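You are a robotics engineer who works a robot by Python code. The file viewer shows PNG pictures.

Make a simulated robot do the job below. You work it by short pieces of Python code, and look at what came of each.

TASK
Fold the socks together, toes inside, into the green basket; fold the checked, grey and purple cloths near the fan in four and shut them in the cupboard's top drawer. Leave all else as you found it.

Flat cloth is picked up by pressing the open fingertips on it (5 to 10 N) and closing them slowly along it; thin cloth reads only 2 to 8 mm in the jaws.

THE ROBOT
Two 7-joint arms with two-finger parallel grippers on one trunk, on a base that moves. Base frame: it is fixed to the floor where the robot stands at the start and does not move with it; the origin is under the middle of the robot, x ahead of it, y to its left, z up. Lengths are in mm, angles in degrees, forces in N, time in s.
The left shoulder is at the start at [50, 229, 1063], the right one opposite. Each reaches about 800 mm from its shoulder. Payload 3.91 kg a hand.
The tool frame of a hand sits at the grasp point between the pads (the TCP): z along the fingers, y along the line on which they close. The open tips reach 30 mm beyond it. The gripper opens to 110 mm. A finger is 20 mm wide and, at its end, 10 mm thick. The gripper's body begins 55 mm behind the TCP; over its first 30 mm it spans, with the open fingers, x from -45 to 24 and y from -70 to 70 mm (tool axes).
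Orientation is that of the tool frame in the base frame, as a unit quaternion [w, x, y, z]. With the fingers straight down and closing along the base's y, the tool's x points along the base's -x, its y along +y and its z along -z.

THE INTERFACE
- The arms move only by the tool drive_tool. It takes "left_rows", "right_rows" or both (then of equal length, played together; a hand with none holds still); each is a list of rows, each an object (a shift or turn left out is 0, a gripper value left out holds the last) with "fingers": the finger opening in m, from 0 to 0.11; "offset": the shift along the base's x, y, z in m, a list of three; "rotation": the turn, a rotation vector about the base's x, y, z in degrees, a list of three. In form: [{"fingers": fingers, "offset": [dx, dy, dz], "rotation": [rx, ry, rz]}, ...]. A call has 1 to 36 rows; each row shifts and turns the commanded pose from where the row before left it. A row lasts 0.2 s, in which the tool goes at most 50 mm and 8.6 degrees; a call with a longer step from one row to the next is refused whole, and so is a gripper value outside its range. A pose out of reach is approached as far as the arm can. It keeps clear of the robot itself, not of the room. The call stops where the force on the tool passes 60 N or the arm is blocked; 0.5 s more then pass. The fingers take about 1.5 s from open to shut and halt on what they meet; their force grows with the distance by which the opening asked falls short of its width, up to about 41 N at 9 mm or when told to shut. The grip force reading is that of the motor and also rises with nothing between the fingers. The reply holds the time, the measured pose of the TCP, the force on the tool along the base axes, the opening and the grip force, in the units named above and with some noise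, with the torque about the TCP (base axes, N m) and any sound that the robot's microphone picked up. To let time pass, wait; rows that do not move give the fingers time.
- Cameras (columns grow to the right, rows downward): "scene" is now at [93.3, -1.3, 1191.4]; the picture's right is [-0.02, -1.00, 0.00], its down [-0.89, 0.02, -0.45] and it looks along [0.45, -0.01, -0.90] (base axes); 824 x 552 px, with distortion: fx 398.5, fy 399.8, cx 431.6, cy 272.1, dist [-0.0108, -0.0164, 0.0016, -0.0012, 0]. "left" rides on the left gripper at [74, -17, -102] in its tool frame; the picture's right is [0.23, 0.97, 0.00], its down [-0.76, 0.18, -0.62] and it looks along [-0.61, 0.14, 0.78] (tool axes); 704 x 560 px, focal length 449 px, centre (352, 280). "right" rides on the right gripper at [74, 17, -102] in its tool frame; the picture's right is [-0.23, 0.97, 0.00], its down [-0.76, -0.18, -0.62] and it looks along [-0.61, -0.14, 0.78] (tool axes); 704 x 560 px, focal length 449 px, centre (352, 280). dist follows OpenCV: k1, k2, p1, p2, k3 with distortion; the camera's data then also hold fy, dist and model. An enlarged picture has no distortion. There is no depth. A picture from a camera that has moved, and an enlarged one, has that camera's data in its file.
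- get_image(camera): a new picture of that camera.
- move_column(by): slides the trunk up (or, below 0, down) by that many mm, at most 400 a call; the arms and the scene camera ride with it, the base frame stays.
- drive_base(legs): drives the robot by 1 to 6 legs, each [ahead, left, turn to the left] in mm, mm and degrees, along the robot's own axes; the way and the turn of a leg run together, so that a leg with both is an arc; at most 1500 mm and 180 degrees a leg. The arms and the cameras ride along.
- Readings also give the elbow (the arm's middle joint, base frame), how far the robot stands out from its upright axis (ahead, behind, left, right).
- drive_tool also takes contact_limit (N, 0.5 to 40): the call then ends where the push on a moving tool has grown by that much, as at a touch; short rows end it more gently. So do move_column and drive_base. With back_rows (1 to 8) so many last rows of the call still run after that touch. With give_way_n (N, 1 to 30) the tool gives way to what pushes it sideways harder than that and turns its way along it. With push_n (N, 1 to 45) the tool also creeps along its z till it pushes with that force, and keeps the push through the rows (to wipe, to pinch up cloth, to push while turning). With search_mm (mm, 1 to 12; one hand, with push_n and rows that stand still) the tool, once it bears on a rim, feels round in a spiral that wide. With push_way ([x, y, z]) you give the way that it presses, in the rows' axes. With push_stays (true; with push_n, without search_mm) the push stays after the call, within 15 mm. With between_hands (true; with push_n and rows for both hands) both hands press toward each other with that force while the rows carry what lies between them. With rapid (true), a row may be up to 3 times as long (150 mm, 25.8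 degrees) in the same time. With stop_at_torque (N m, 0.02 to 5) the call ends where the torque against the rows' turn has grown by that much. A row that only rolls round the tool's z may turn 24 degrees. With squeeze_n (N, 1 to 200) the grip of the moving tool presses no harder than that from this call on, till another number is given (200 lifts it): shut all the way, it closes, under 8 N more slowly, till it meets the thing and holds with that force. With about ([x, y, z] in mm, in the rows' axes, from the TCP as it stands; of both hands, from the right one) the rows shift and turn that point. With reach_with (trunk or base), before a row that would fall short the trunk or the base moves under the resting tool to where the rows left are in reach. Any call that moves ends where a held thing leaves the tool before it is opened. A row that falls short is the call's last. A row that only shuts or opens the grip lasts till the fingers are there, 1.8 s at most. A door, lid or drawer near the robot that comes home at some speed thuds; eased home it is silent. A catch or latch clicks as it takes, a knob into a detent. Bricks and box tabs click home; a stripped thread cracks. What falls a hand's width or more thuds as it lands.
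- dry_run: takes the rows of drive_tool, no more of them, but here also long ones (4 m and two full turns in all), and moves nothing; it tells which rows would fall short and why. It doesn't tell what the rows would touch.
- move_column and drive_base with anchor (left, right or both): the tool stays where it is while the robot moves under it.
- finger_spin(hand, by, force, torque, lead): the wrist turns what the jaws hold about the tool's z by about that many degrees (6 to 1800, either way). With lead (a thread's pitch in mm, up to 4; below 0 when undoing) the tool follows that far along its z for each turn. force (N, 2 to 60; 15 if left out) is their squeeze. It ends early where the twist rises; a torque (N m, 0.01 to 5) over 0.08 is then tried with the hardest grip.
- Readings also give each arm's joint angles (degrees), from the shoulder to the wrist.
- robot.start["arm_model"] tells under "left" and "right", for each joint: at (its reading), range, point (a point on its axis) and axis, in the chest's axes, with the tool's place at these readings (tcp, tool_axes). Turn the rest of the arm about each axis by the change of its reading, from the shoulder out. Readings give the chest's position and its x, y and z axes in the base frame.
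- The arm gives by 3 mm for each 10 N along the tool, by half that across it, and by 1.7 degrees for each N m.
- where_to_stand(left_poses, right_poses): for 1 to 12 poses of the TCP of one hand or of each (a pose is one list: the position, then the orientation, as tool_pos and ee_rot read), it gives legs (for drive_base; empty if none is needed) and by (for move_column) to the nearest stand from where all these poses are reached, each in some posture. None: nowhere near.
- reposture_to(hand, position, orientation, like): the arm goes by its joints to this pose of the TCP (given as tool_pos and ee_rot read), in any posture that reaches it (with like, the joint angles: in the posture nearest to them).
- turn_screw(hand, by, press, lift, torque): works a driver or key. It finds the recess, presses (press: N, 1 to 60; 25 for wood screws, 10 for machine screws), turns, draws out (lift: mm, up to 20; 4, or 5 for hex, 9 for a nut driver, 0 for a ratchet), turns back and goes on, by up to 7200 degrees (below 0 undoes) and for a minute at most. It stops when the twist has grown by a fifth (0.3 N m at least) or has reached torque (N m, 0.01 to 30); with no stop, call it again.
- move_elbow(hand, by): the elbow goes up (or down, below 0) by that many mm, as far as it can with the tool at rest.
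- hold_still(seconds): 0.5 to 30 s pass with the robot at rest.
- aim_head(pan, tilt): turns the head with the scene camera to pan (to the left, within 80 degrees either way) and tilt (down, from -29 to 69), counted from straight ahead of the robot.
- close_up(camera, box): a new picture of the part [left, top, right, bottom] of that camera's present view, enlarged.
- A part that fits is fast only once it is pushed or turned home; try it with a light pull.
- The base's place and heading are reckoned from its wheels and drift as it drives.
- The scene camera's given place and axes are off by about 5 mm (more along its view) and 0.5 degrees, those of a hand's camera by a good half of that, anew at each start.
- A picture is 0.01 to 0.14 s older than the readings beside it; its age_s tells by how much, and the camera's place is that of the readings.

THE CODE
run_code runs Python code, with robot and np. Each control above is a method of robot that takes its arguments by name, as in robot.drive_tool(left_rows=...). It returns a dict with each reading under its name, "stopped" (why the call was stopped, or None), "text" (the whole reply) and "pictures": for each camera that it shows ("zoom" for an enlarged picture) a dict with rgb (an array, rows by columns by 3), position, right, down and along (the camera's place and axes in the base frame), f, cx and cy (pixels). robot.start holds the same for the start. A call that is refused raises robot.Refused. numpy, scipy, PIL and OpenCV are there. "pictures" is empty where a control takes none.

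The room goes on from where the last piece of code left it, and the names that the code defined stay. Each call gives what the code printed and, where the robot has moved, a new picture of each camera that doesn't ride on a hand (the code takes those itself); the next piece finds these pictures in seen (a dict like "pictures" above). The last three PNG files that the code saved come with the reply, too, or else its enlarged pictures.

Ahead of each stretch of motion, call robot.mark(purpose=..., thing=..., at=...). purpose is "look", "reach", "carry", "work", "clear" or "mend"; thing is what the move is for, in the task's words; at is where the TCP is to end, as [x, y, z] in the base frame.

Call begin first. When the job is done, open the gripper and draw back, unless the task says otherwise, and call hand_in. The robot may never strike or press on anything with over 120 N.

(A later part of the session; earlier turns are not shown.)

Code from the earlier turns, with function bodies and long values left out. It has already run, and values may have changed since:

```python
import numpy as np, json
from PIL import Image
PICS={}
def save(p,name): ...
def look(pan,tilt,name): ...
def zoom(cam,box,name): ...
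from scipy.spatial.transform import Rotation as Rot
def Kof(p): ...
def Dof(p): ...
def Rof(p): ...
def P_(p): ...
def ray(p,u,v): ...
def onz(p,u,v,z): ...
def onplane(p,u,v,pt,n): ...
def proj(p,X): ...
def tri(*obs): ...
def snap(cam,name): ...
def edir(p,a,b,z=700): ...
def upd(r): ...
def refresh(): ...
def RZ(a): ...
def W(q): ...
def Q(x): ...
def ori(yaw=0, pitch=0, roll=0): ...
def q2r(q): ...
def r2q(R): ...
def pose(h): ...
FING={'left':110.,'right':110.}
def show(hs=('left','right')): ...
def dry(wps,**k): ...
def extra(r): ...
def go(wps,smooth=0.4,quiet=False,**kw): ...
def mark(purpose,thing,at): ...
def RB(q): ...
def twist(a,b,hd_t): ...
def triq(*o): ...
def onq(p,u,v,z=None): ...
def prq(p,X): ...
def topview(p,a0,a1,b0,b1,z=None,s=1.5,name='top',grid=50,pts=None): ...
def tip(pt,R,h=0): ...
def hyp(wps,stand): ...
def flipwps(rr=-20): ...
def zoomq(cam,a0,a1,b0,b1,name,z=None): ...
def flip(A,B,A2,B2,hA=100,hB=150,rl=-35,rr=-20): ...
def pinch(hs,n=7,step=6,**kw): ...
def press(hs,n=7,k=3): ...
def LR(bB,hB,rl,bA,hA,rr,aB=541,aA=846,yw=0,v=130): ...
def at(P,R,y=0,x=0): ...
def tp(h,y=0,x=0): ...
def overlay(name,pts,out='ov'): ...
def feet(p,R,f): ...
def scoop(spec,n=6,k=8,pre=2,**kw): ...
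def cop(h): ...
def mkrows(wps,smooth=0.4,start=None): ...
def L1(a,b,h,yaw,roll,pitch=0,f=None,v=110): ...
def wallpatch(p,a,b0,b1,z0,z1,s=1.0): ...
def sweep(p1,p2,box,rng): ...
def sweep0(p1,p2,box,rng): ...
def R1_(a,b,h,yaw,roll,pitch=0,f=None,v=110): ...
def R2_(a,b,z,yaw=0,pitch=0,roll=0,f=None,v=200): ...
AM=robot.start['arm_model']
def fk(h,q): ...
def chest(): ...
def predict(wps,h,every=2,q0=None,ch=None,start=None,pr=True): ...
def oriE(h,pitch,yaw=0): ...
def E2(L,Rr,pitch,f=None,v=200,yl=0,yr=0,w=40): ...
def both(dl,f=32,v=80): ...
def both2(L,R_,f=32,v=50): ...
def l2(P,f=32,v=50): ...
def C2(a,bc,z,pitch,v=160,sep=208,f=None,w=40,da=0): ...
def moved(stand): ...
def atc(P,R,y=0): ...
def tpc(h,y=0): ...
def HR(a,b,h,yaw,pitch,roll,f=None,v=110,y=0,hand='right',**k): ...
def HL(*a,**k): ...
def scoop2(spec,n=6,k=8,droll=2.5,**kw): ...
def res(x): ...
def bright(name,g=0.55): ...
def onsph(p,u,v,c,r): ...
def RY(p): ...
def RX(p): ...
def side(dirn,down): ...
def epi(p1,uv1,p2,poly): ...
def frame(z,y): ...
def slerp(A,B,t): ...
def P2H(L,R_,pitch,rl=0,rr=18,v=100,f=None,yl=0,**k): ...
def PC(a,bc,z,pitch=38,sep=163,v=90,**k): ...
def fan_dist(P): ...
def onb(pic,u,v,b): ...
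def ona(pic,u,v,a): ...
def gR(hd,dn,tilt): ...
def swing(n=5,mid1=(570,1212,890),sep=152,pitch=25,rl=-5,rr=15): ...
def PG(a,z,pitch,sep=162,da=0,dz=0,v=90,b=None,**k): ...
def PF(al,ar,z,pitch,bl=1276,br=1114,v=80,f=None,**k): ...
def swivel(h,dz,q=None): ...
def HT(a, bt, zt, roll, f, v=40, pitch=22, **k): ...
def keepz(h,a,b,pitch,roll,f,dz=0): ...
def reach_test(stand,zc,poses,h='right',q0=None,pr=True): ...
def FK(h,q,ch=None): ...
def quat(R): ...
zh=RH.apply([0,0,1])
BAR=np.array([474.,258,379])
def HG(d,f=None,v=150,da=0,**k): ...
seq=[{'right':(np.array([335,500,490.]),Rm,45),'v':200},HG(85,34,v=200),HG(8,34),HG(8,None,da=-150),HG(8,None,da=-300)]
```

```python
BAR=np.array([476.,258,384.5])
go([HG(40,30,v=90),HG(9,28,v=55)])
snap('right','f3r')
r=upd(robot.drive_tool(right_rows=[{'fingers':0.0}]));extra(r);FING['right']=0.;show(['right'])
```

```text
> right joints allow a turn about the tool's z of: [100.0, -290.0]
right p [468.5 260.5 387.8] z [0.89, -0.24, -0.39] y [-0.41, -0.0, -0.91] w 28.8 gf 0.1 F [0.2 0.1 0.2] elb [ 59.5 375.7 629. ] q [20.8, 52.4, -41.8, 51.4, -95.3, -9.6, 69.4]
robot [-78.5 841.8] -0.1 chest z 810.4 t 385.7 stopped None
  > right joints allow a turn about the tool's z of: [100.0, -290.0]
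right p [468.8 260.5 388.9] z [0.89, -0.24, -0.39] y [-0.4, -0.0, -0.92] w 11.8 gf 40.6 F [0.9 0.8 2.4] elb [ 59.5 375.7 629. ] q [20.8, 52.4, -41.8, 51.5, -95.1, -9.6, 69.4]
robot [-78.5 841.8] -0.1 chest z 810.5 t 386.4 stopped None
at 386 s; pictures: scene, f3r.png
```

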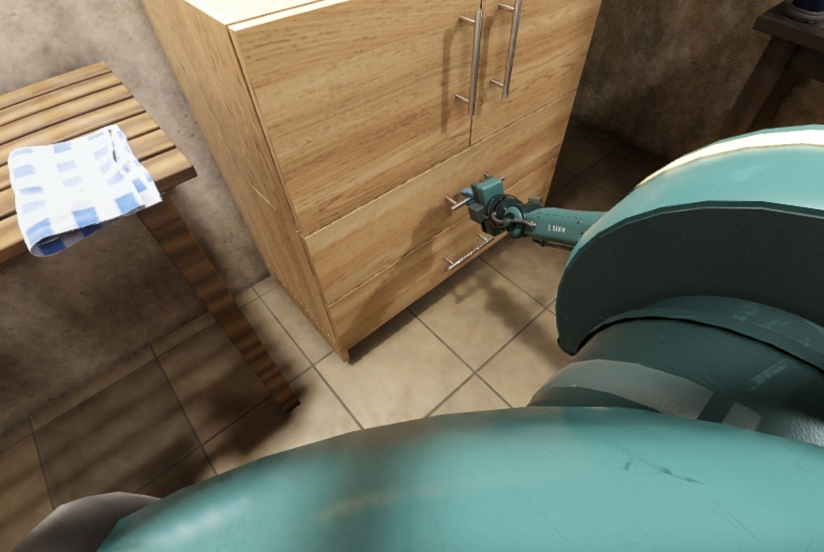

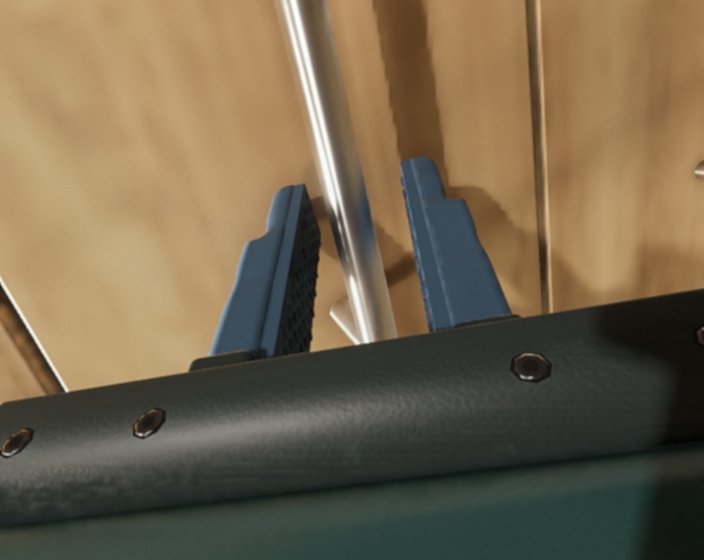

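```python
p0=pose('right')[0].copy(); P_CLOSED=p0.copy()
mark('work',"cupboard's top drawer, pull open",p0+[-290,0,0])
go([{'right':(p0+[-14,0,0],None,None),'v':25},{'right':(p0+[-200,0,0],None,None),'v':80}],give_way_n=10)
snap('scene','f4');zoom('scene',[300,120,640,400],'f4z')
```

```text
> right joints allow a turn about the tool's z of: [100.0, -240.0]
right p [269.3 260.1 388. ] z [0.89, -0.24, -0.39] y [-0.4, -0.0, -0.92] w 11.8 gf 40.7 F [4.8 2.  1.5] elb [-49.9 316.5 722. ] q [-26.0, 75.2, -32.7, 83.5, -78.1, -38.5, 69.5]
robot [-78.5 841.8] -0.1 chest z 810.5 t 390.2 stopped None
at 390 s; pictures: scene, f4.png, f4z.png
```

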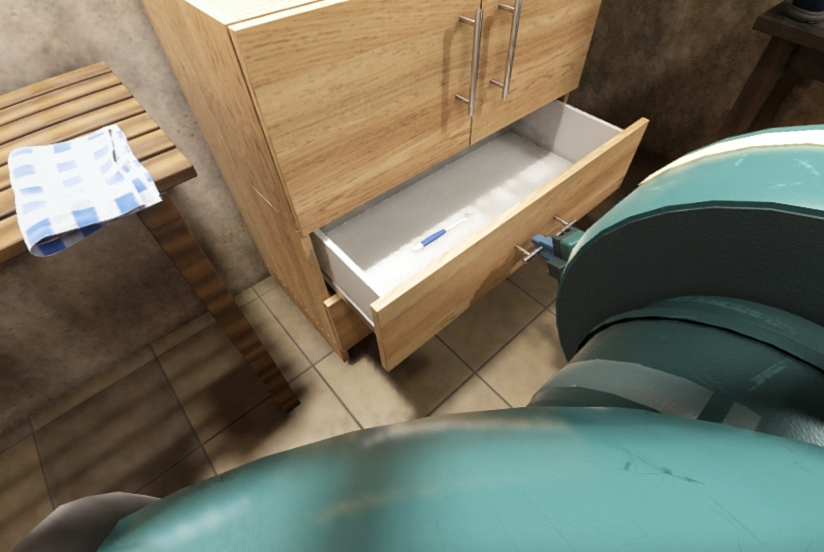

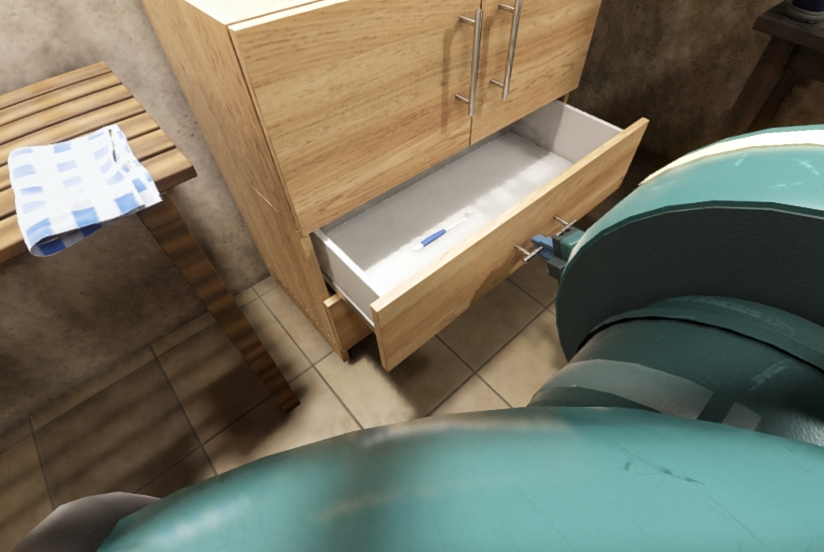

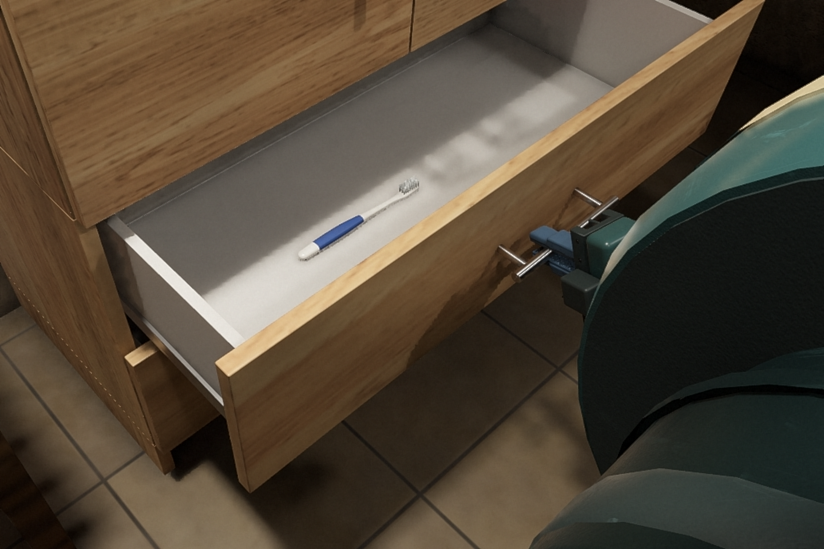

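```python
for z in(295,310): print(z,[onq('f4z',*uv,z).round() for uv in[(132,222),(490,28),(612,90),(300,257),(418,185)]])
print('side top',[onb('f4z',*uv,b).round() for b in(590,600) for uv in[(108,218),(235,345)]])
p1=pose('right')[0].copy()
r=go([{'right':(p1+[-100,0,0],None,None),'v':40}],contact_limit=9)
print('travel',P_CLOSED[0]-pose('right')[0][0])
snap('scene','f5');zoom('scene',[290,130,660,430],'f5z')
```

```text
295 [array([680., 519., 295.]), array([ 675., -135.,  295.]), array([ 450., -140.,  295.]), array([500., 405., 295.]), array([495., 213., 295.])]
310 [array([665., 525., 310.]), array([ 660., -114.,  310.]), array([ 440., -119.,  310.]), array([489., 414., 310.]), array([484., 226., 310.])]
side top [array([560., 590., 435.]), array([360., 590., 430.]), array([532., 600., 461.]), array([342., 600., 457.])]
  > right joints allow a turn about the tool's z of: [90.0, -250.0]
right p [169.9 259.9 387. ] z [0.89, -0.23, -0.39] y [-0.4, -0.0, -0.92] w 11.8 gf 40.6 F [ 5.1  2.6 -3.2] elb [-50.8 307.9 758. ] q [-41.9, 81.7, -37.8, 88.0, -78.5, -57.9, 77.5]
robot [-78.5 841.8] -0.1 chest z 810.4 t 394.8 stopped None
travel 298.88172691583287
at 395 s; pictures: scene, f5.png, f5z.png
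```

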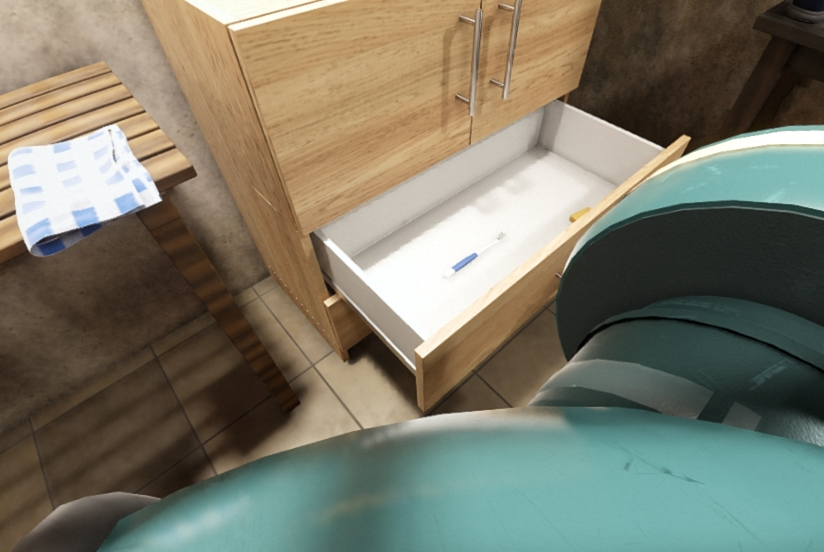

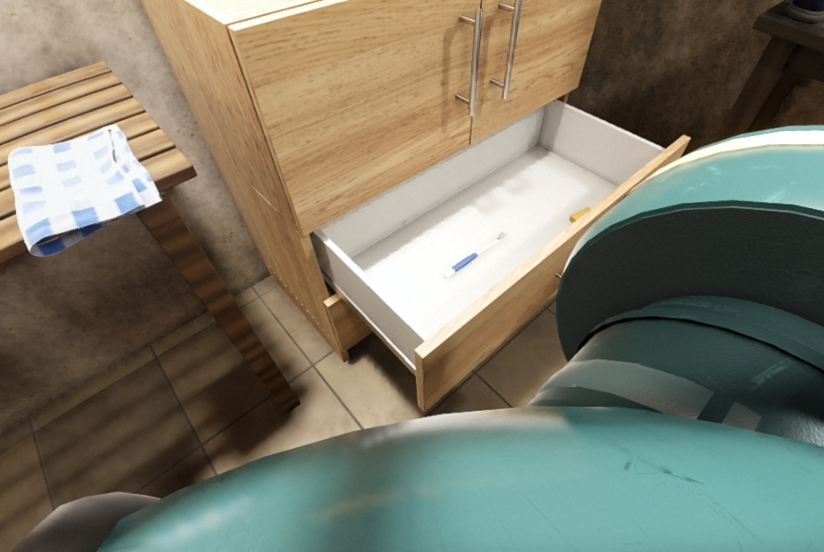

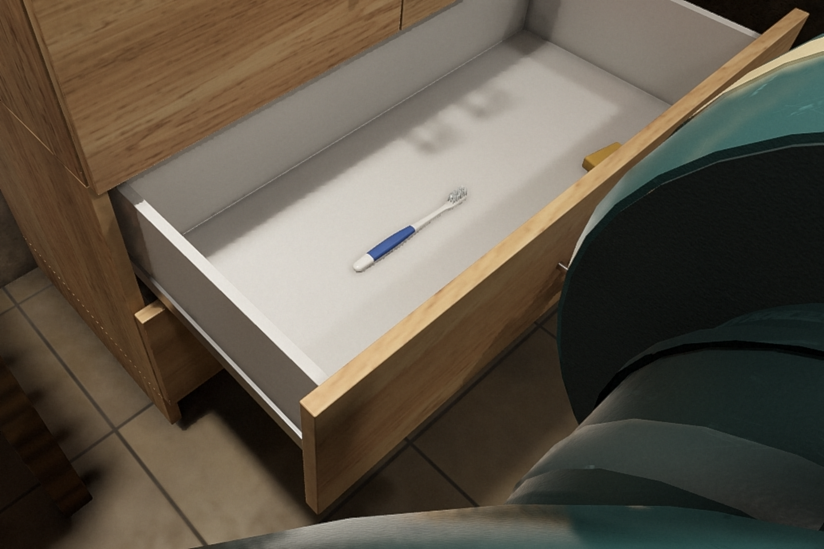

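```python
pp=dict(PICS['f4z']); pp['position']=np.array(pp['position'])+W([-99.4,0,0]); PICS['f4s']=pp
print('brush end',triq(('f4s',302,256),('f5z',357,267)))
print('brush head',triq(('f4s',419,186),('f5z',467,196)))
print('back right floor corner',triq(('f4s',491,26),('f5z',526,28)))
print('front TL',triq(('f4s',217,362),('f5z',300,401)),triq(('f4s',230,376),('f5z',313,417)))
print('front BL',triq(('f4s',250,491),('f5z',318,514)))
print('side/front joint',triq(('f4s',236,348),('f5z',320,386)),triq(('f4s',247,341),('f5z',329,378)))
for z in(305,): print([onq('f5z',*uv,z).round() for uv in[(185,234),(526,28),(670,105),(357,267),(467,196),(585,168),(620,150)]])
print([onq('f5z',*uv,455).round() for uv in[(135,204),(145,199),(320,386),(329,378),(117,188),(127,184)]])
```

```text
brush end (array([383.5, 415.3, 318.1]), [0.6, 0.6])
brush head (array([371.2, 240.8, 325.6]), [0.3, 0.3])
back right floor corner (array([ 559.6, -115.3,  316.3]), [2.6, 2.6])
front TL (array([226.1, 627.6, 476.7]), [0.2, 0.2]) (array([210.8, 627.7, 474.2]), [0.7, 0.7])
front BL (array([206.4, 630.5, 296.5]), [0.0, 0.0])
side/front joint (array([222.6, 611.1, 483.5]), [0.2, 0.2]) (array([225.5, 599.2, 478.4]), [0.1, 0.1])
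[array([568., 526., 305.]), array([ 571., -136.,  305.]), array([ 310., -132.,  305.]), array([391., 407., 305.]), array([383., 223., 305.]), array([313.,  69., 305.]), array([303.,   4., 305.])]
[array([505., 600., 455.]), array([504., 589., 455.]), array([235., 600., 455.]), array([236., 590., 455.]), array([536., 601., 455.]), array([534., 591., 455.])]
at 395 s; pictures: none, as the robot has not moved
```

```python
mark('look','folded cloths at the table edge',pose('right')[0])
upd(robot.aim_head(pan=-12,tilt=40))
snap('scene','g0');zoomq('scene',450,680,740,950,'g0z1',z=670);zoomq('scene',450,600,900,1200,'g0z2',z=665)
```

```text
at 396 s; pictures: scene, g0.png, g0z1.png, g0z2.png
```

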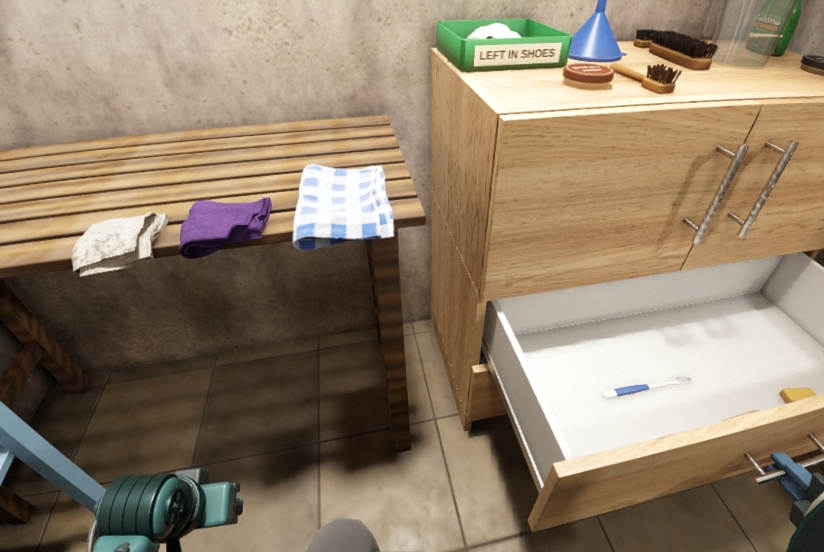

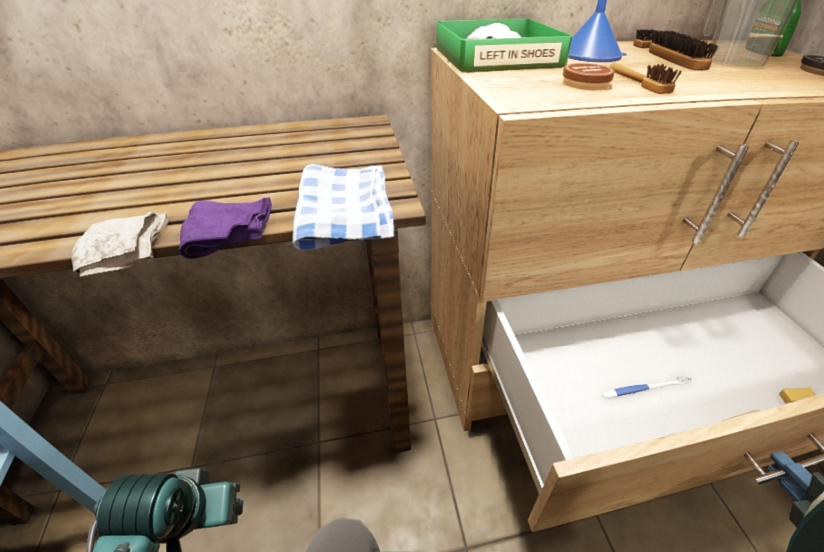

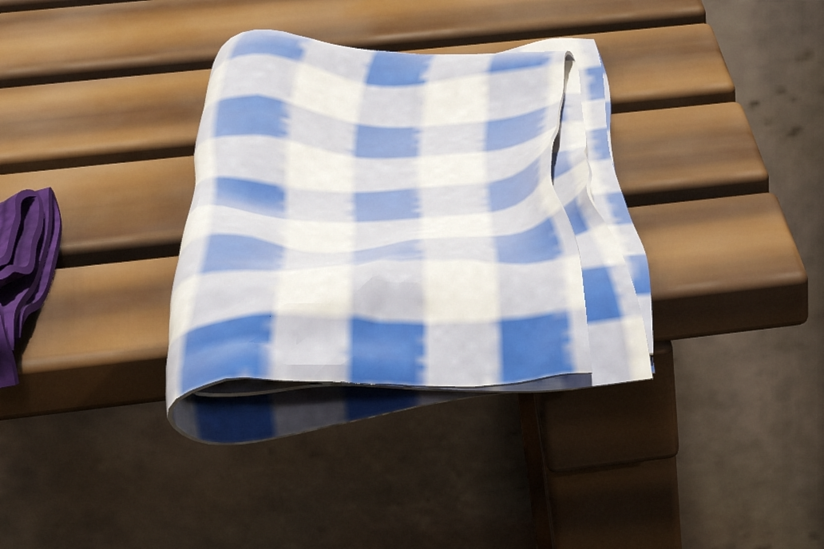

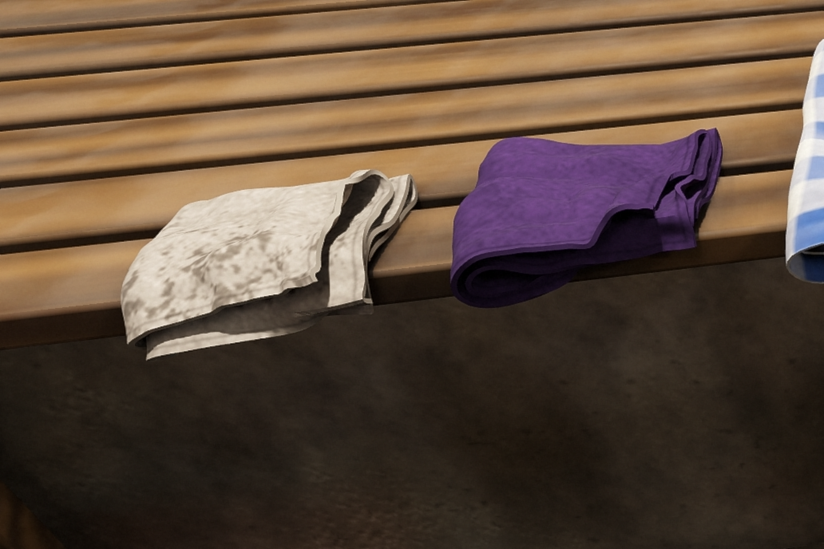

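```python
for z in(672,677): print(z,[onq('g0z1',*uv,z).round() for uv in[(0,372),(700,290),(806,278)]],[onq('g0z2',*uv,z).round() for uv in[(0,315),(420,268),(780,230)]])
im=Image.fromarray(PICS['f0']['rgb']).crop((0,230,280,460)).resize((1120,920),Image.BICUBIC);im.save('crop.png')
print('checked corner R',triq(('g0z1',652,378),('f0',241,322)),'loop L',triq(('g0z1',170,410),('f0',160,368)))
print('far right',triq(('g0z1',594,40),('f0',197,253)))
print('table far right corner',triq(('g0',387,115),('f0',174,180)))
for a in(470,480): print(a,[ona('g0z1',*uv,a).round() for uv in[(170,410),(230,378),(230,443),(400,385),(400,408),(590,374),(652,378)]])
```

```text
672 [array([511., 957., 672.]), array([512., 764., 672.]), array([512., 733., 672.])] [array([ 512., 1228.,  672.]), array([ 512., 1068.,  672.]), array([510., 916., 672.])]
677 [array([503., 955., 677.]), array([504., 765., 677.]), array([505., 734., 677.])] [array([ 504., 1222.,  677.]), array([ 504., 1063.,  677.]), array([502., 914., 677.])]
checked corner R (array([473.2, 783. , 670.5]), [0.6, 0.6]) loop L (array([467.5, 906.1, 682.3]), [1.6, 1.6])
far right (array([646.6, 778. , 688.9]), [0.3, 0.3])
table far right corner (array([896.2, 736. , 686. ]), [2.8, 2.8])
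470 [array([470., 908., 681.]), array([470., 892., 688.]), array([470., 896., 668.]), array([470., 850., 680.]), array([470., 851., 673.]), array([470., 800., 677.]), array([470., 784., 673.])]
480 [array([480., 910., 674.]), array([480., 893., 682.]), array([480., 897., 661.]), array([480., 851., 673.]), array([480., 852., 666.]), array([480., 800., 670.]), array([480., 783., 666.])]
at 396 s; pictures: crop.png
```

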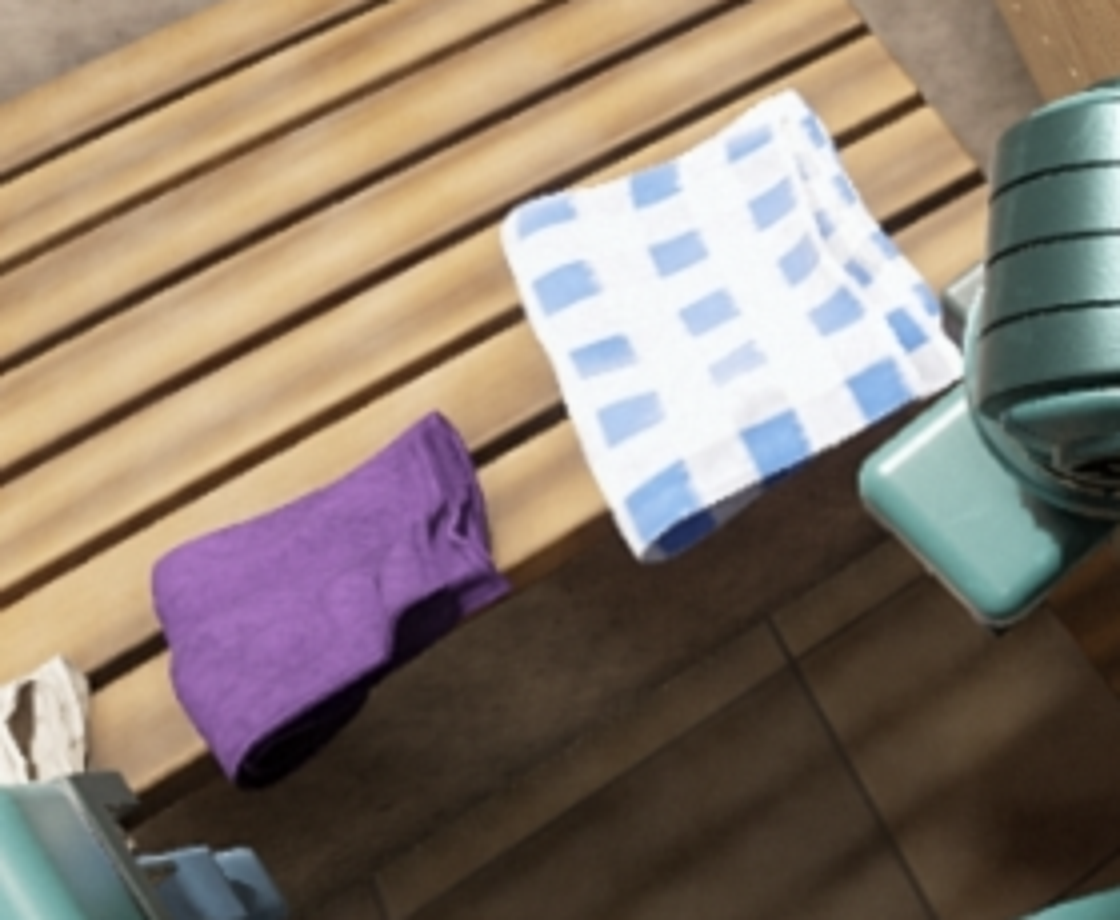

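```python
def RR(pitch,skew=0,yaw=0): return RZ(yaw)*RY(pitch)*RX(skew)*ori(90)
def TR(P,pitch,f=None,v=160,skew=0,yaw=0,**k):
    R=RR(pitch,skew,yaw); return {'right':(at(P,R),R,f),'v':v,**k}
def handpts(p,R,f):
    L=[[x,s*(f/2+t),z] for x in(-10,10) for s in(-1,1) for t,z in((0,30),(10,30),(16,0),(18,-55))]
    L+=[[x,y,z] for x in(-45,24) for y in(-70,70) for z in(-55,-85)]+[[x,y,-130] for x in(-30,28) for y in(-66,66)]
    L+=[[-62,y,z] for y in(-22,22) for z in(-55,-100)]+[[74+x,17+y,-102+z] for x in(-22,30) for y in(-26,26) for z in(-35,12)]
    L+=[[r*np.cos(t),r*np.sin(t),z] for r,z in((48,-135),(48,-160),(60,-187),(55,-230)) for t in np.arange(0,6.28,0.52)]
    return p+R.apply(np.array(L,float))
BOX={'front':([214,-160,285],[233,632,484]),'lwall':([233,590,300],[580,603,461]),'back':([563,-130,300],[580,603,461]),'floor':([233,-130,280],[570,600,317]),
     'doors':([514,-160,485],[920,633,815]),'hnd':([466,185,545],[514,275,760]),'brush':([366,230,317],[396,417,335]),'table':([500,735,660],[910,1750,683]),'bar':([169,146,378],[214,316,392])}
def clear(p,R,f,skip=()):
    X=handpts(p,R,f); o={}
    for k,(lo,hi) in BOX.items():
        if k in skip: continue
        d=np.maximum(np.array(lo)-X,X-np.array(hi)); o[k]=round(float(np.min(np.where((d<0).all(1),d.max(1),np.linalg.norm(np.maximum(d,0),axis=1)))))
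    return o
def check(wps,start=None,lim=30,**k):
    rows,cur=mkrows(wps,start=start); p,R,f=(start['right'] if start else (*pose('right'),FING['right'])); o=predict(wps,'right',start=start,pr=False,**k); m={}
    for i,row in enumerate(rows['right_rows']):
        p=p+Q(row['offset'])*1000;R=Rot.from_rotvec(np.radians(Q(row['rotation'])))*R;f=row.get('fingers',f/1000)*1000
        c=clear(p,R,f); el,wr=o[i][1],o[i][2]; X=np.array([el+(wr-el)*t for t in np.linspace(0,1,8)])
        for kk,(lo,hi) in BOX.items():
            d=np.maximum(np.maximum(np.array(lo)-X,X-np.array(hi)),0); c['arm-'+kk]=round(float(np.linalg.norm(d,axis=1).min()-58))
        for kk,v in c.items():
            if kk not in m or v<m[kk][0]: m[kk]=(v,i)
    print({k:v for k,v in m.items() if v[0]<lim}); return o
p,R=pose('right')
out=[{'right':(None,None,30),'T':0.5},{'right':(p-zh*48,None,34),'v':100},{'right':(np.array([140,285,535.]),RR(62,-10),40),'v':190},TR([340,470,610],55,44,v=220,skew=-5),TR([420,715,675],76,44,v=220),TR([438,848,681],88,44,v=160)]
dry(out);o=check(out);predict(out,'right',4);
```

```text
dry 27 rows: right hand would fall short: row 17, 18, 19, 20, 21, 22, 23, 24 (row 17: joint 4 at its end (1 is at the shoulder); short by 33.0 mm and 2.0 degrees; another posture of the arm reaches the last pose; with reach_with the robot looks for a place from which the rows are in reach)
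{'front': (8, 2), 'bar': (-7, 0)}
r 0 tcp [170. 260. 387.] elb [-52. 308. 757.] wr [  1. 304. 461.] q [-42.  82. -38.  88. -79. -58.  78.] err 0
r 4 tcp [144. 267. 398.] elb [-43. 305. 773.] wr [-25. 311. 473.] q [-47.  85. -40.  92. -76. -65.  78.] err 0
r 8 tcp [141. 286. 516.] elb [ 82. 331. 883.] wr [-25. 320. 602.] q [-51. 118. -57. 116. -65. -85.  87.] err 0
r 12 tcp [239. 391. 587.] elb [146. 417. 980.] wr [ 79. 414. 687.] q [-42. 144. -47. 138. -48. -74.  85.] err 0
r 16 tcp [331. 523. 639.] elb [ 131.  440. 1016.] wr [175. 533. 733.] q [-33. 147. -12. 144. -11. -58.  64.] err 7
r 20 tcp [381. 685. 675.] elb [218. 455. 920.] wr [199. 687. 730.] q [-63. 147.  41. 139.   9. -87.  39.] err 0
r 24 tcp [404. 817. 682.] elb [218. 457. 923.] wr [219. 712. 763.] q [-63. 147.  51. 136.   7. -81.  32.] err 89
r 26 tcp [408. 848. 682.] elb [218. 457. 923.] wr [222. 715. 768.] q [-63. 147.  52. 135.   5. -79.  31.] err 112
at 396 s; pictures: scene
```

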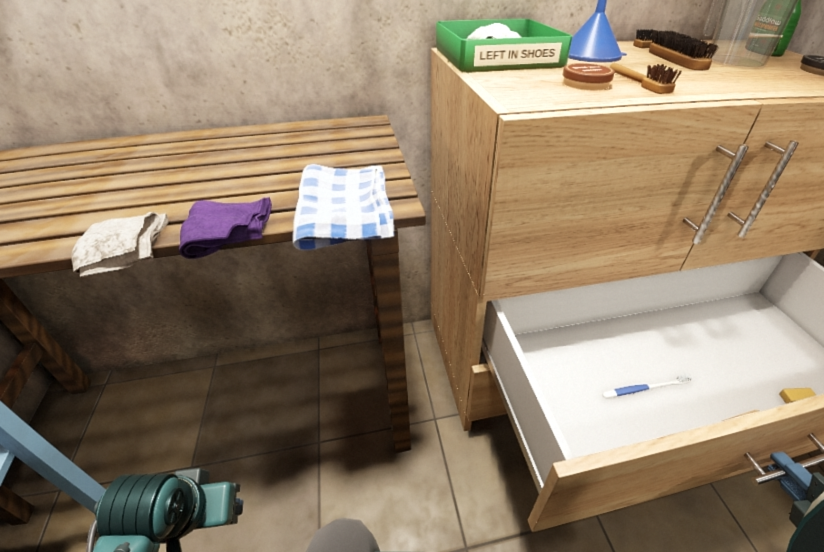

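```python
for name,mid in {'A':[{'right':(np.array([145,275,520.]),RR(66,-10),40),'v':190},TR([400,340,550],66,44,v=220,skew=0),TR([440,560,590],66,44,v=220),TR([435,730,650],78,44,v=220)],
                 'B':[{'right':(np.array([145,275,525.]),RR(75,-5),40),'v':190},TR([400,370,560],80,44,v=220,skew=10),TR([440,580,580],80,44,v=220,skew=10),TR([435,740,640],85,44,v=220,skew=5)],
                 'C':[{'right':(np.array([145,275,525.]),RR(60,-5),40),'v':190},TR([370,380,530],45,44,v=220,skew=10),TR([420,580,560],55,44,v=220,skew=10),TR([435,740,640],78,44,v=220,skew=5)]}.items():
    w=[{'right':(None,None,30),'T':0.5},{'right':(p-zh*48,None,34),'v':100}]+mid+[TR([438,848,681],88,44,v=160)]
    print(name);dry(w);o=check(w);predict(w,'right',5)
```

```text
A
dry 29 rows: every row is in reach
{'front': (8, 2), 'bar': (-7, 0)}
r 0 tcp [170. 260. 387.] elb [-52. 308. 757.] wr [  1. 304. 461.] q [-42.  82. -38.  88. -79. -58.  78.] err 0
r 5 tcp [134. 271. 414.] elb [-29. 303. 788.] wr [-36. 314. 488.] q [-50.  89. -42.  95. -74. -70.  79.] err 0
r 10 tcp [222. 297. 534.] elb [100. 346. 906.] wr [ 49. 319. 611.] q [-48. 123. -49. 115. -62. -77.  90.] err 0
r 15 tcp [382. 394. 572.] elb [155. 399. 945.] wr [209. 394. 649.] q [-49. 138. -23. 116. -46. -58.  88.] err 0
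r 20 tcp [411. 601. 615.] elb [203. 448. 941.] wr [234. 601. 684.] q [-56. 147.  16. 131.  -5. -70.  56.] err 0
r 25 tcp [407. 787. 669.] elb [225. 456. 908.] wr [222. 708. 743.] q [-66. 147.  49. 134.   5. -82.  33.] err 67
r 28 tcp [408. 848. 682.] elb [225. 457. 909.] wr [224. 719. 761.] q [-66. 147.  54. 134.   4. -80.  30.] err 107
B
dry 29 rows: every row is in reach
{'front': (8, 2), 'bar': (-7, 0)}
r 0 tcp [170. 260. 387.] elb [-52. 308. 757.] wr [  1. 304. 461.] q [-42.  82. -38.  88. -79. -58.  78.] err 0
r 5 tcp [134. 270. 413.] elb [-32. 303. 786.] wr [-37. 313. 485.] q [-49.  89. -42.  95. -75. -70.  79.] err 0
r 10 tcp [210. 301. 537.] elb [ 73. 326. 877.] wr [ 25. 303. 581.] q [-50. 115. -48. 109. -73. -87.  91.] err 0
r 15 tcp [378. 402. 569.] elb [119. 350. 892.] wr [193. 369. 601.] q [-54. 123. -16. 109. -66. -67.  87.] err 0
r 20 tcp [410. 609. 597.] elb [216. 438. 897.] wr [224. 577. 630.] q [-66. 145.  13. 127. -29. -79.  62.] err 3
r 25 tcp [407. 790. 661.] elb [219. 446. 904.] wr [221. 693. 733.] q [-66. 145.  46. 135.  -3. -80.  34.] err 77
r 28 tcp [408. 848. 682.] elb [219. 447. 907.] wr [223. 711. 763.] q [-66. 145.  54. 135.   3. -79.  29.] err 112
C
dry 28 rows: right hand would fall short: row 23, 24, 25, 26, 27, 28 (row 23: joint 1, 2 at its end (1 is at the shoulder); short by 39.0 mm and 5.0 degrees; another posture of the arm reaches the last pose; with reach_with the robot looks for a place from which the rows are in reach)
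{'front': (7, 10), 'bar': (-7, 0)}
r 0 tcp [170. 260. 387.] elb [-52. 308. 757.] wr [  1. 304. 461.] q [-42.  82. -38.  88. -79. -58.  78.] err 0
r 5 tcp [133. 271. 415.] elb [-26. 303. 791.] wr [-36. 312. 491.] q [-50.  90. -42.  96. -74. -70.  79.] err 0
r 10 tcp [215. 309. 534.] elb [132. 373. 928.] wr [ 60. 309. 643.] q [-50. 132. -52. 116. -69. -71. 100.] err 0
r 15 tcp [364. 439. 559.] elb [168. 437. 978.] wr [225. 406. 684.] q [-45. 147. -25. 118. -59. -42. 106.] err 0
r 20 tcp [400. 645. 607.] elb [208. 450. 934.] wr [230. 619. 687.] q [-58. 147.  20. 132.  -6. -65.  55.] err 0
r 25 tcp [407. 818. 672.] elb [224. 457. 910.] wr [223. 712. 751.] q [-66. 147.  51. 134.   4. -80.  32.] err 86
r 27 tcp [408. 848. 682.] elb [224. 457. 910.] wr [224. 719. 762.] q [-66. 147.  54. 134.   4. -80.  30.] err 107
at 396 s; pictures: scene
```

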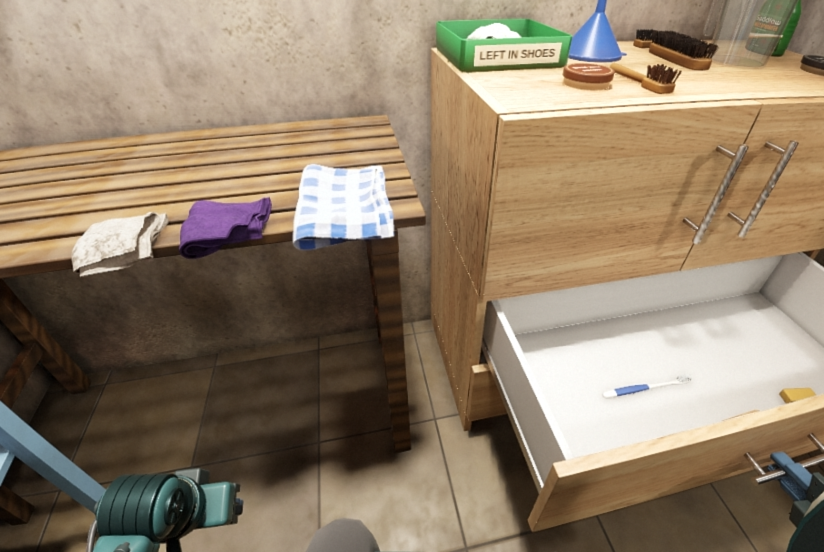

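```python
def IK(h,p,R,q0,ch=None,n=200):
    c,Rc=ch or chest(); q=np.array(q0,float); lim=np.array(AM[h]['range']); pt=Rc.inv().apply(np.array(p)-c);Rt=Rc.inv()*R
    for it in range(n):
        P,Rr,pts,ax=fk(h,q);e=np.r_[(pt-P)/300,(Rt*Rr.inv()).as_rotvec()]
        J=np.r_[np.cross(ax,P-pts).T/300,ax.T]; q=np.clip(q+np.degrees(J.T@np.linalg.solve(J@J.T+1e-3*np.eye(6),e*0.3)),lim[:,0],lim[:,1])
    return q,np.linalg.norm(e)
print(AM['right']['range'])
pP,RP,_=TR([438,848,681],88)['right']
sols=[]
for q0 in([20,10,-50,120,0,-50,0],[30,30,-70,120,0,-50,-10],[50,40,-90,120,0,-50,-20],[70,50,-110,120,0,-50,-20]):
    q,e=IK('right',pP,RP,q0); sols.append(q); print(q.round(),round(e,4),FK('right',q)[2][3].round())
rise=[{'right':(None,None,30),'T':0.5},{'right':(p-zh*48,None,34),'v':100},{'right':(np.array([140,275,530.]),RR(66,-10),44),'v':170}]
qa=predict(rise,'right',pr=False)[-1][3];print(qa.round())
for q in sols[1:3]:
    for t in np.linspace(0,1,9):
        P,R,pts=FK('right',qa+(q-qa)*t); c=clear(P,R,44); print(round(t,2),'tip',(P+R.apply([0,0,30])).round(),'elb',pts[3].round(),'z',R.apply([0,0,1]).round(1),{k:v for k,v in c.items() if v<60})
```

```text
[[-66.0, 170.0], [-23.0, 147.0], [-147.0, 147.0], [2.0, 144.0], [-164.0, 164.0], [-115.0, 115.0], [-172.0, 172.0]]
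[ 36.  10. -66. 115. -42. -83. -27.] 0.0 [164. 578. 567.]
[ 43.  12. -71. 115. -39. -88. -22.] 0.0 [188. 566. 590.]
[ 52.  15. -80. 115. -33. -93. -14.] 0.0 [217. 554. 626.]
[  65.   15.  -92.  115.  -23. -100.   -2.] 0.0 [251. 549. 684.]
[-51. 118. -59. 114. -66. -89.  90.]
0.0 tip [167. 270. 518.] elb [ 81. 331. 884.] z [ 0.9 -0.2 -0.4] {'front': 56}
0.12 tip [159. 273. 498.] elb [ 20. 309. 852.] z [ 0.9 -0.3 -0.3] {'front': 56}
0.25 tip [169. 301. 465.] elb [-22. 303. 797.] z [ 0.9 -0.5 -0.2] {'front': 35, 'bar': 41}
0.38 tip [202. 354. 435.] elb [-39. 313. 730.] z [ 0.8 -0.5 -0.2] {'front': -1, 'bar': 33}
0.5 tip [258. 428. 421.] elb [-28. 340. 663.] z [ 0.8 -0.5 -0.2] {'front': -8}
0.62 tip [325. 521. 435.] elb [  9. 381. 607.] z [ 0.9 -0.5 -0.2] {'front': -6, 'lwall': 5}
0.75 tip [389. 626. 486.] elb [ 65. 434. 573.] z [ 0.9 -0.4 -0.2] {'front': 0, 'lwall': 13}
0.88 tip [432. 738. 571.] elb [129. 497. 567.] z [ 1.  -0.2 -0.2] {}
1.0 tip [438. 848. 681.] elb [188. 566. 590.] z [ 1. -0. -0.] {}
0.0 tip [167. 270. 518.] elb [ 81. 331. 884.] z [ 0.9 -0.2 -0.4] {'front': 56}
0.12 tip [159. 268. 503.] elb [ 20. 309. 854.] z [ 0.9 -0.3 -0.3] {'front': 58}
0.25 tip [168. 292. 472.] elb [-21. 303. 800.] z [ 0.9 -0.5 -0.2] {'front': 37, 'bar': 48}
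0.38 tip [203. 343. 441.] elb [-35. 312. 734.] z [ 0.8 -0.6 -0.2] {'front': 0, 'bar': 27}
0.5 tip [260. 417. 426.] elb [-18. 337. 668.] z [ 0.8 -0.6 -0.2] {'front': -9}
0.62 tip [330. 511. 441.] elb [ 27. 376. 617.] z [ 0.8 -0.5 -0.2] {'front': 1, 'lwall': 0}
0.75 tip [395. 619. 492.] elb [ 89. 427. 590.] z [ 0.9 -0.4 -0.2] {'front': 5, 'lwall': 12}
0.88 tip [437. 734. 577.] elb [157. 487. 593.] z [ 1.  -0.2 -0.2] {}
1.0 tip [438. 848. 681.] elb [217. 554. 626.] z [ 1. -0. -0.] {}
at 396 s; pictures: none, as the robot has not moved
```

```python
w_a=[{'right':(None,None,30),'T':0.5},{'right':(p-zh*48,None,34),'v':100},{'right':(np.array([140,275,535.]),RR(72,-8),44),'v':170},TR([390,400,585],78,44,v=200,skew=0)]
o=check(w_a); q=o[-1][3]; print(q.round(),o[-1][1].round())
for dz in(-200,-260):
    q2=swivel('right',dz,q); print(dz,q2.round(),FK('right',q2)[2][3].round())
    st={'right':[*w_a[-1]['right']]}
    w_b=[TR([430,600,620],80,44,v=220),TR([432,760,668],85,44,v=220),TR([438,848,681],88,44),TR([495,848,685],88,0),
         TR([488,848,760],82),TR([455,845,850],72),TR([420,760,790],62),TR([430,580,670],55),TR([470,505,600],52),TR([492,505,475],50),TR([440,505,400],35),TR([390,505,355],20),TR([357,505,339],10),TR([330,505,337],2,26),TR([340,505,520],15,30),TR([420,600,620],70,44)]
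    check(w_b,start=st,q0=q2);predict(w_b,'right',5,q0=q2,start=st)
```

```text
{'front': (8, 2), 'bar': (-7, 0)}
[-47. 129. -23. 119. -51. -71.  80.] [127. 368. 926.]
-200 [  61.   97. -102.  119.  -56.  -36.   49.] [-42. 303. 815.]
{'front': (20, 47), 'lwall': (23, 41), 'floor': (20, 45), 'doors': (21, 37), 'table': (11, 15)}
r 0 tcp [363. 411. 593.] elb [-38. 303. 812.] wr [177. 411. 632.] q [  61.   96. -101.  121.  -53.  -37.   45.] err 0
r 5 tcp [399. 609. 629.] elb [107. 340. 743.] wr [212. 609. 660.] q [ 64.  65. -97. 133. -24. -71.  12.] err 0
r 10 tcp [405. 803. 676.] elb [241. 504. 693.] wr [215. 803. 688.] q [ 67.  24. -93. 122. -22. -98.  -0.] err 0
r 15 tcp [462. 848. 701.] elb [261. 548. 709.] wr [272. 848. 712.] q [ 70.  16. -89. 108. -16. -92.  -2.] err 0
r 20 tcp [429. 842. 844.] elb [280. 565. 786.] wr [248. 842. 899.] q [  84.   12.  -67.  114.   16. -106.  -19.] err 0
r 25 tcp [396. 725. 781.] elb [233. 456. 741.] wr [230. 725. 875.] q [  73.   33.  -58.  132.   29. -107.  -21.] err 0
r 30 tcp [405. 594. 696.] elb [102. 340. 734.] wr [249. 594. 803.] q [ 54.  64. -52. 134.  34. -77. -27.] err 0
r 35 tcp [452. 505. 587.] elb [ 63. 326. 732.] wr [303. 505. 705.] q [ 43.  71. -56. 115.  31. -50. -33.] err 0
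r 40 tcp [434. 505. 442.] elb [ 78. 348. 686.] wr [315. 505. 590.] q [ 37.  62. -64. 101.  31. -45. -36.] err 0
r 45 tcp [340. 505. 368.] elb [ 90. 356. 680.] wr [321. 505. 557.] q [ 39.  59. -71.  95.  59. -63. -52.] err 0
r 50 tcp [331. 505. 497.] elb [ 61. 323. 739.] wr [294. 505. 683.] q [ 46.  72. -64. 115.  64. -72. -47.] err 0
r 55 tcp [359. 548. 586.] elb [ 47. 316. 754.] wr [237. 548. 731.] q [ 46.  76. -61. 133.  39. -65. -27.] err 0
r 60 tcp [392. 600. 630.] elb [ 70. 336. 707.] wr [213. 600. 695.] q [ 39.  66. -62. 136.  -6. -66.  -9.] err 0
-260 [  61.   97. -102.  119.  -56.  -36.   49.] [-42. 303. 815.]
{'front': (20, 47), 'lwall': (23, 41), 'floor': (20, 45), 'doors': (21, 37), 'table': (11, 15)}
r 0 tcp [363. 411. 593.] elb [-38. 303. 812.] wr [177. 411. 632.] q [  61.   96. -101.  121.  -53.  -37.   45.] err 0
r 5 tcp [399. 609. 629.] elb [107. 340. 743.] wr [212. 609. 660.] q [ 64.  65. -97. 133. -24. -71.  12.] err 0
r 10 tcp [405. 803. 676.] elb [241. 504. 693.] wr [215. 803. 688.] q [ 67.  24. -93. 122. -22. -98.  -0.] err 0
r 15 tcp [462. 848. 701.] elb [261. 548. 709.] wr [272. 848. 712.] q [ 70.  16. -89. 108. -16. -92.  -2.] err 0
r 20 tcp [429. 842. 844.] elb [280. 565. 786.] wr [248. 842. 899.] q [  84.   12.  -67.  114.   16. -106.  -19.] err 0
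r 25 tcp [396. 725. 781.] elb [233. 456. 741.] wr [230. 725. 875.] q [  73.   33.  -58.  132.   29. -107.  -21.] err 0
r 30 tcp [405. 594. 696.] elb [102. 340. 734.] wr [249. 594. 803.] q [ 54.  64. -52. 134.  34. -77. -27.] err 0
r 35 tcp [452. 505. 587.] elb [ 63. 326. 732.] wr [303. 505. 705.] q [ 43.  71. -56. 115.  31. -50. -33.] err 0
r 40 tcp [434. 505. 442.] elb [ 78. 348. 686.] wr [315. 505. 590.] q [ 37.  62. -64. 101.  31. -45. -36.] err 0
r 45 tcp [340. 505. 368.] elb [ 90. 356. 680.] wr [321. 505. 557.] q [ 39.  59. -71.  95.  59. -63. -52.] err 0
r 50 tcp [331. 505. 497.] elb [ 61. 323. 739.] wr [294. 505. 683.] q [ 46.  72. -64. 115.  64. -72. -47.] err 0
r 55 tcp [359. 548. 586.] elb [ 47. 316. 754.] wr [237. 548. 731.] q [ 46.  76. -61. 133.  39. -65. -27.] err 0
r 60 tcp [392. 600. 630.] elb [ 70. 336. 707.] wr [213. 600. 695.] q [ 39.  66. -62. 136.  -6. -66.  -9.] err 0
at 396 s; pictures: none, as the robot has not moved
```

```python
P_OPEN=pose('right')[0].copy(); R_OPEN=pose('right')[1]
mark('clear',"top drawer's handle",[140,275,535])
go(w_a[:3],quiet=True) if False else None
r=go(w_a)
mark('reach','checked cloth',[465,848,685])
r=upd(robot.move_elbow(hand='right',by=-170));extra(r);show(['right'])
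snap('right','g1r')
```

```text
> right joints allow a turn about the tool's z of: [110.0, -260.0]
right p [359.4 400.4 591.6] z [0.98, -0.01, -0.21] y [-0.21, 0.0, -0.98] w 42.8 gf 0.1 F [0.4 0.3 0.1] elb [ 94.9 348.1 916.9] q [-41.7, 122.6, -23.1, 119.8, -52.5, -65.1, 74.8]
robot [-78.5 841.8] -0.1 chest z 809.9 t 401.3 stopped None
  > right hand out of reach, approached as far as the arm can: row 1
right p [359.6 399.2 591.9] z [0.98, -0.0, -0.21] y [-0.21, -0.0, -0.98] w 42.8 gf 0.0 F [0.1 0.1 0.5] elb [-47.  303.6 811.8] q [69.1, 97.3, -109.1, 119.5, -54.9, -34.4, 46.8]
robot [-78.5 841.8] -0.1 chest z 810.6 t 404.5 stopped None
at 405 s; pictures: scene, g1r.png
```

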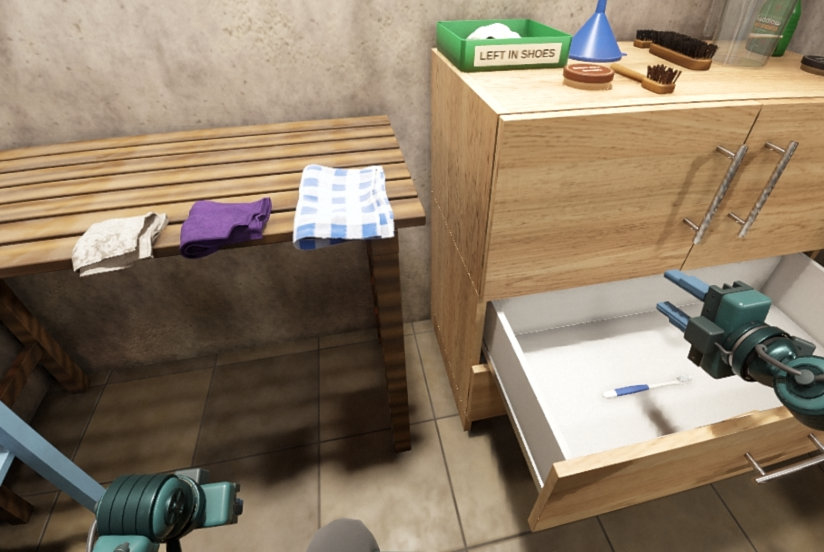

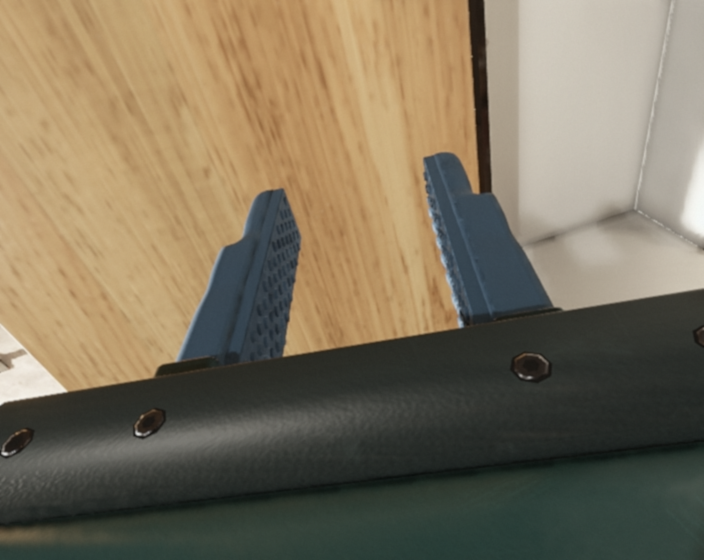

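```python
print('corner',onb('g1r',636,211,592).round(),onq('g1r',636,211,316).round(),onq('g1r',525,243,316).round(),onq('g1r',704,245,316).round())
w=[TR([430,600,620],80,44,v=220),TR([432,760,668],85,44,v=220),TR([438,848,681],88,44)]
dry(w);check(w)
go(w)
snap('right','g2r');zoomq('scene',400,680,740,950,'g2z',z=675)
```

```text
corner [572. 592. 310.] [565. 586. 316.] [761. 744. 316.] [492. 579. 316.]
dry 14 rows: every row is in reach
{}
  > right joints allow a turn about the tool's z of: [140.0, -210.0]
right p [407.8 848.4 682. ] z [1.0, -0.0, -0.04] y [-0.04, 0.01, -1.0] w 42.8 gf 0.0 F [0.4 0.3 0.3] elb [263.5 552.3 711.7] q [71.6, 14.9, -97.4, 115.4, -18.5, -102.2, 3.8]
robot [-78.5 841.8] -0.1 chest z 810.6 t 407.8 stopped None
at 408 s; pictures: scene, g2r.png, g2z.png
```

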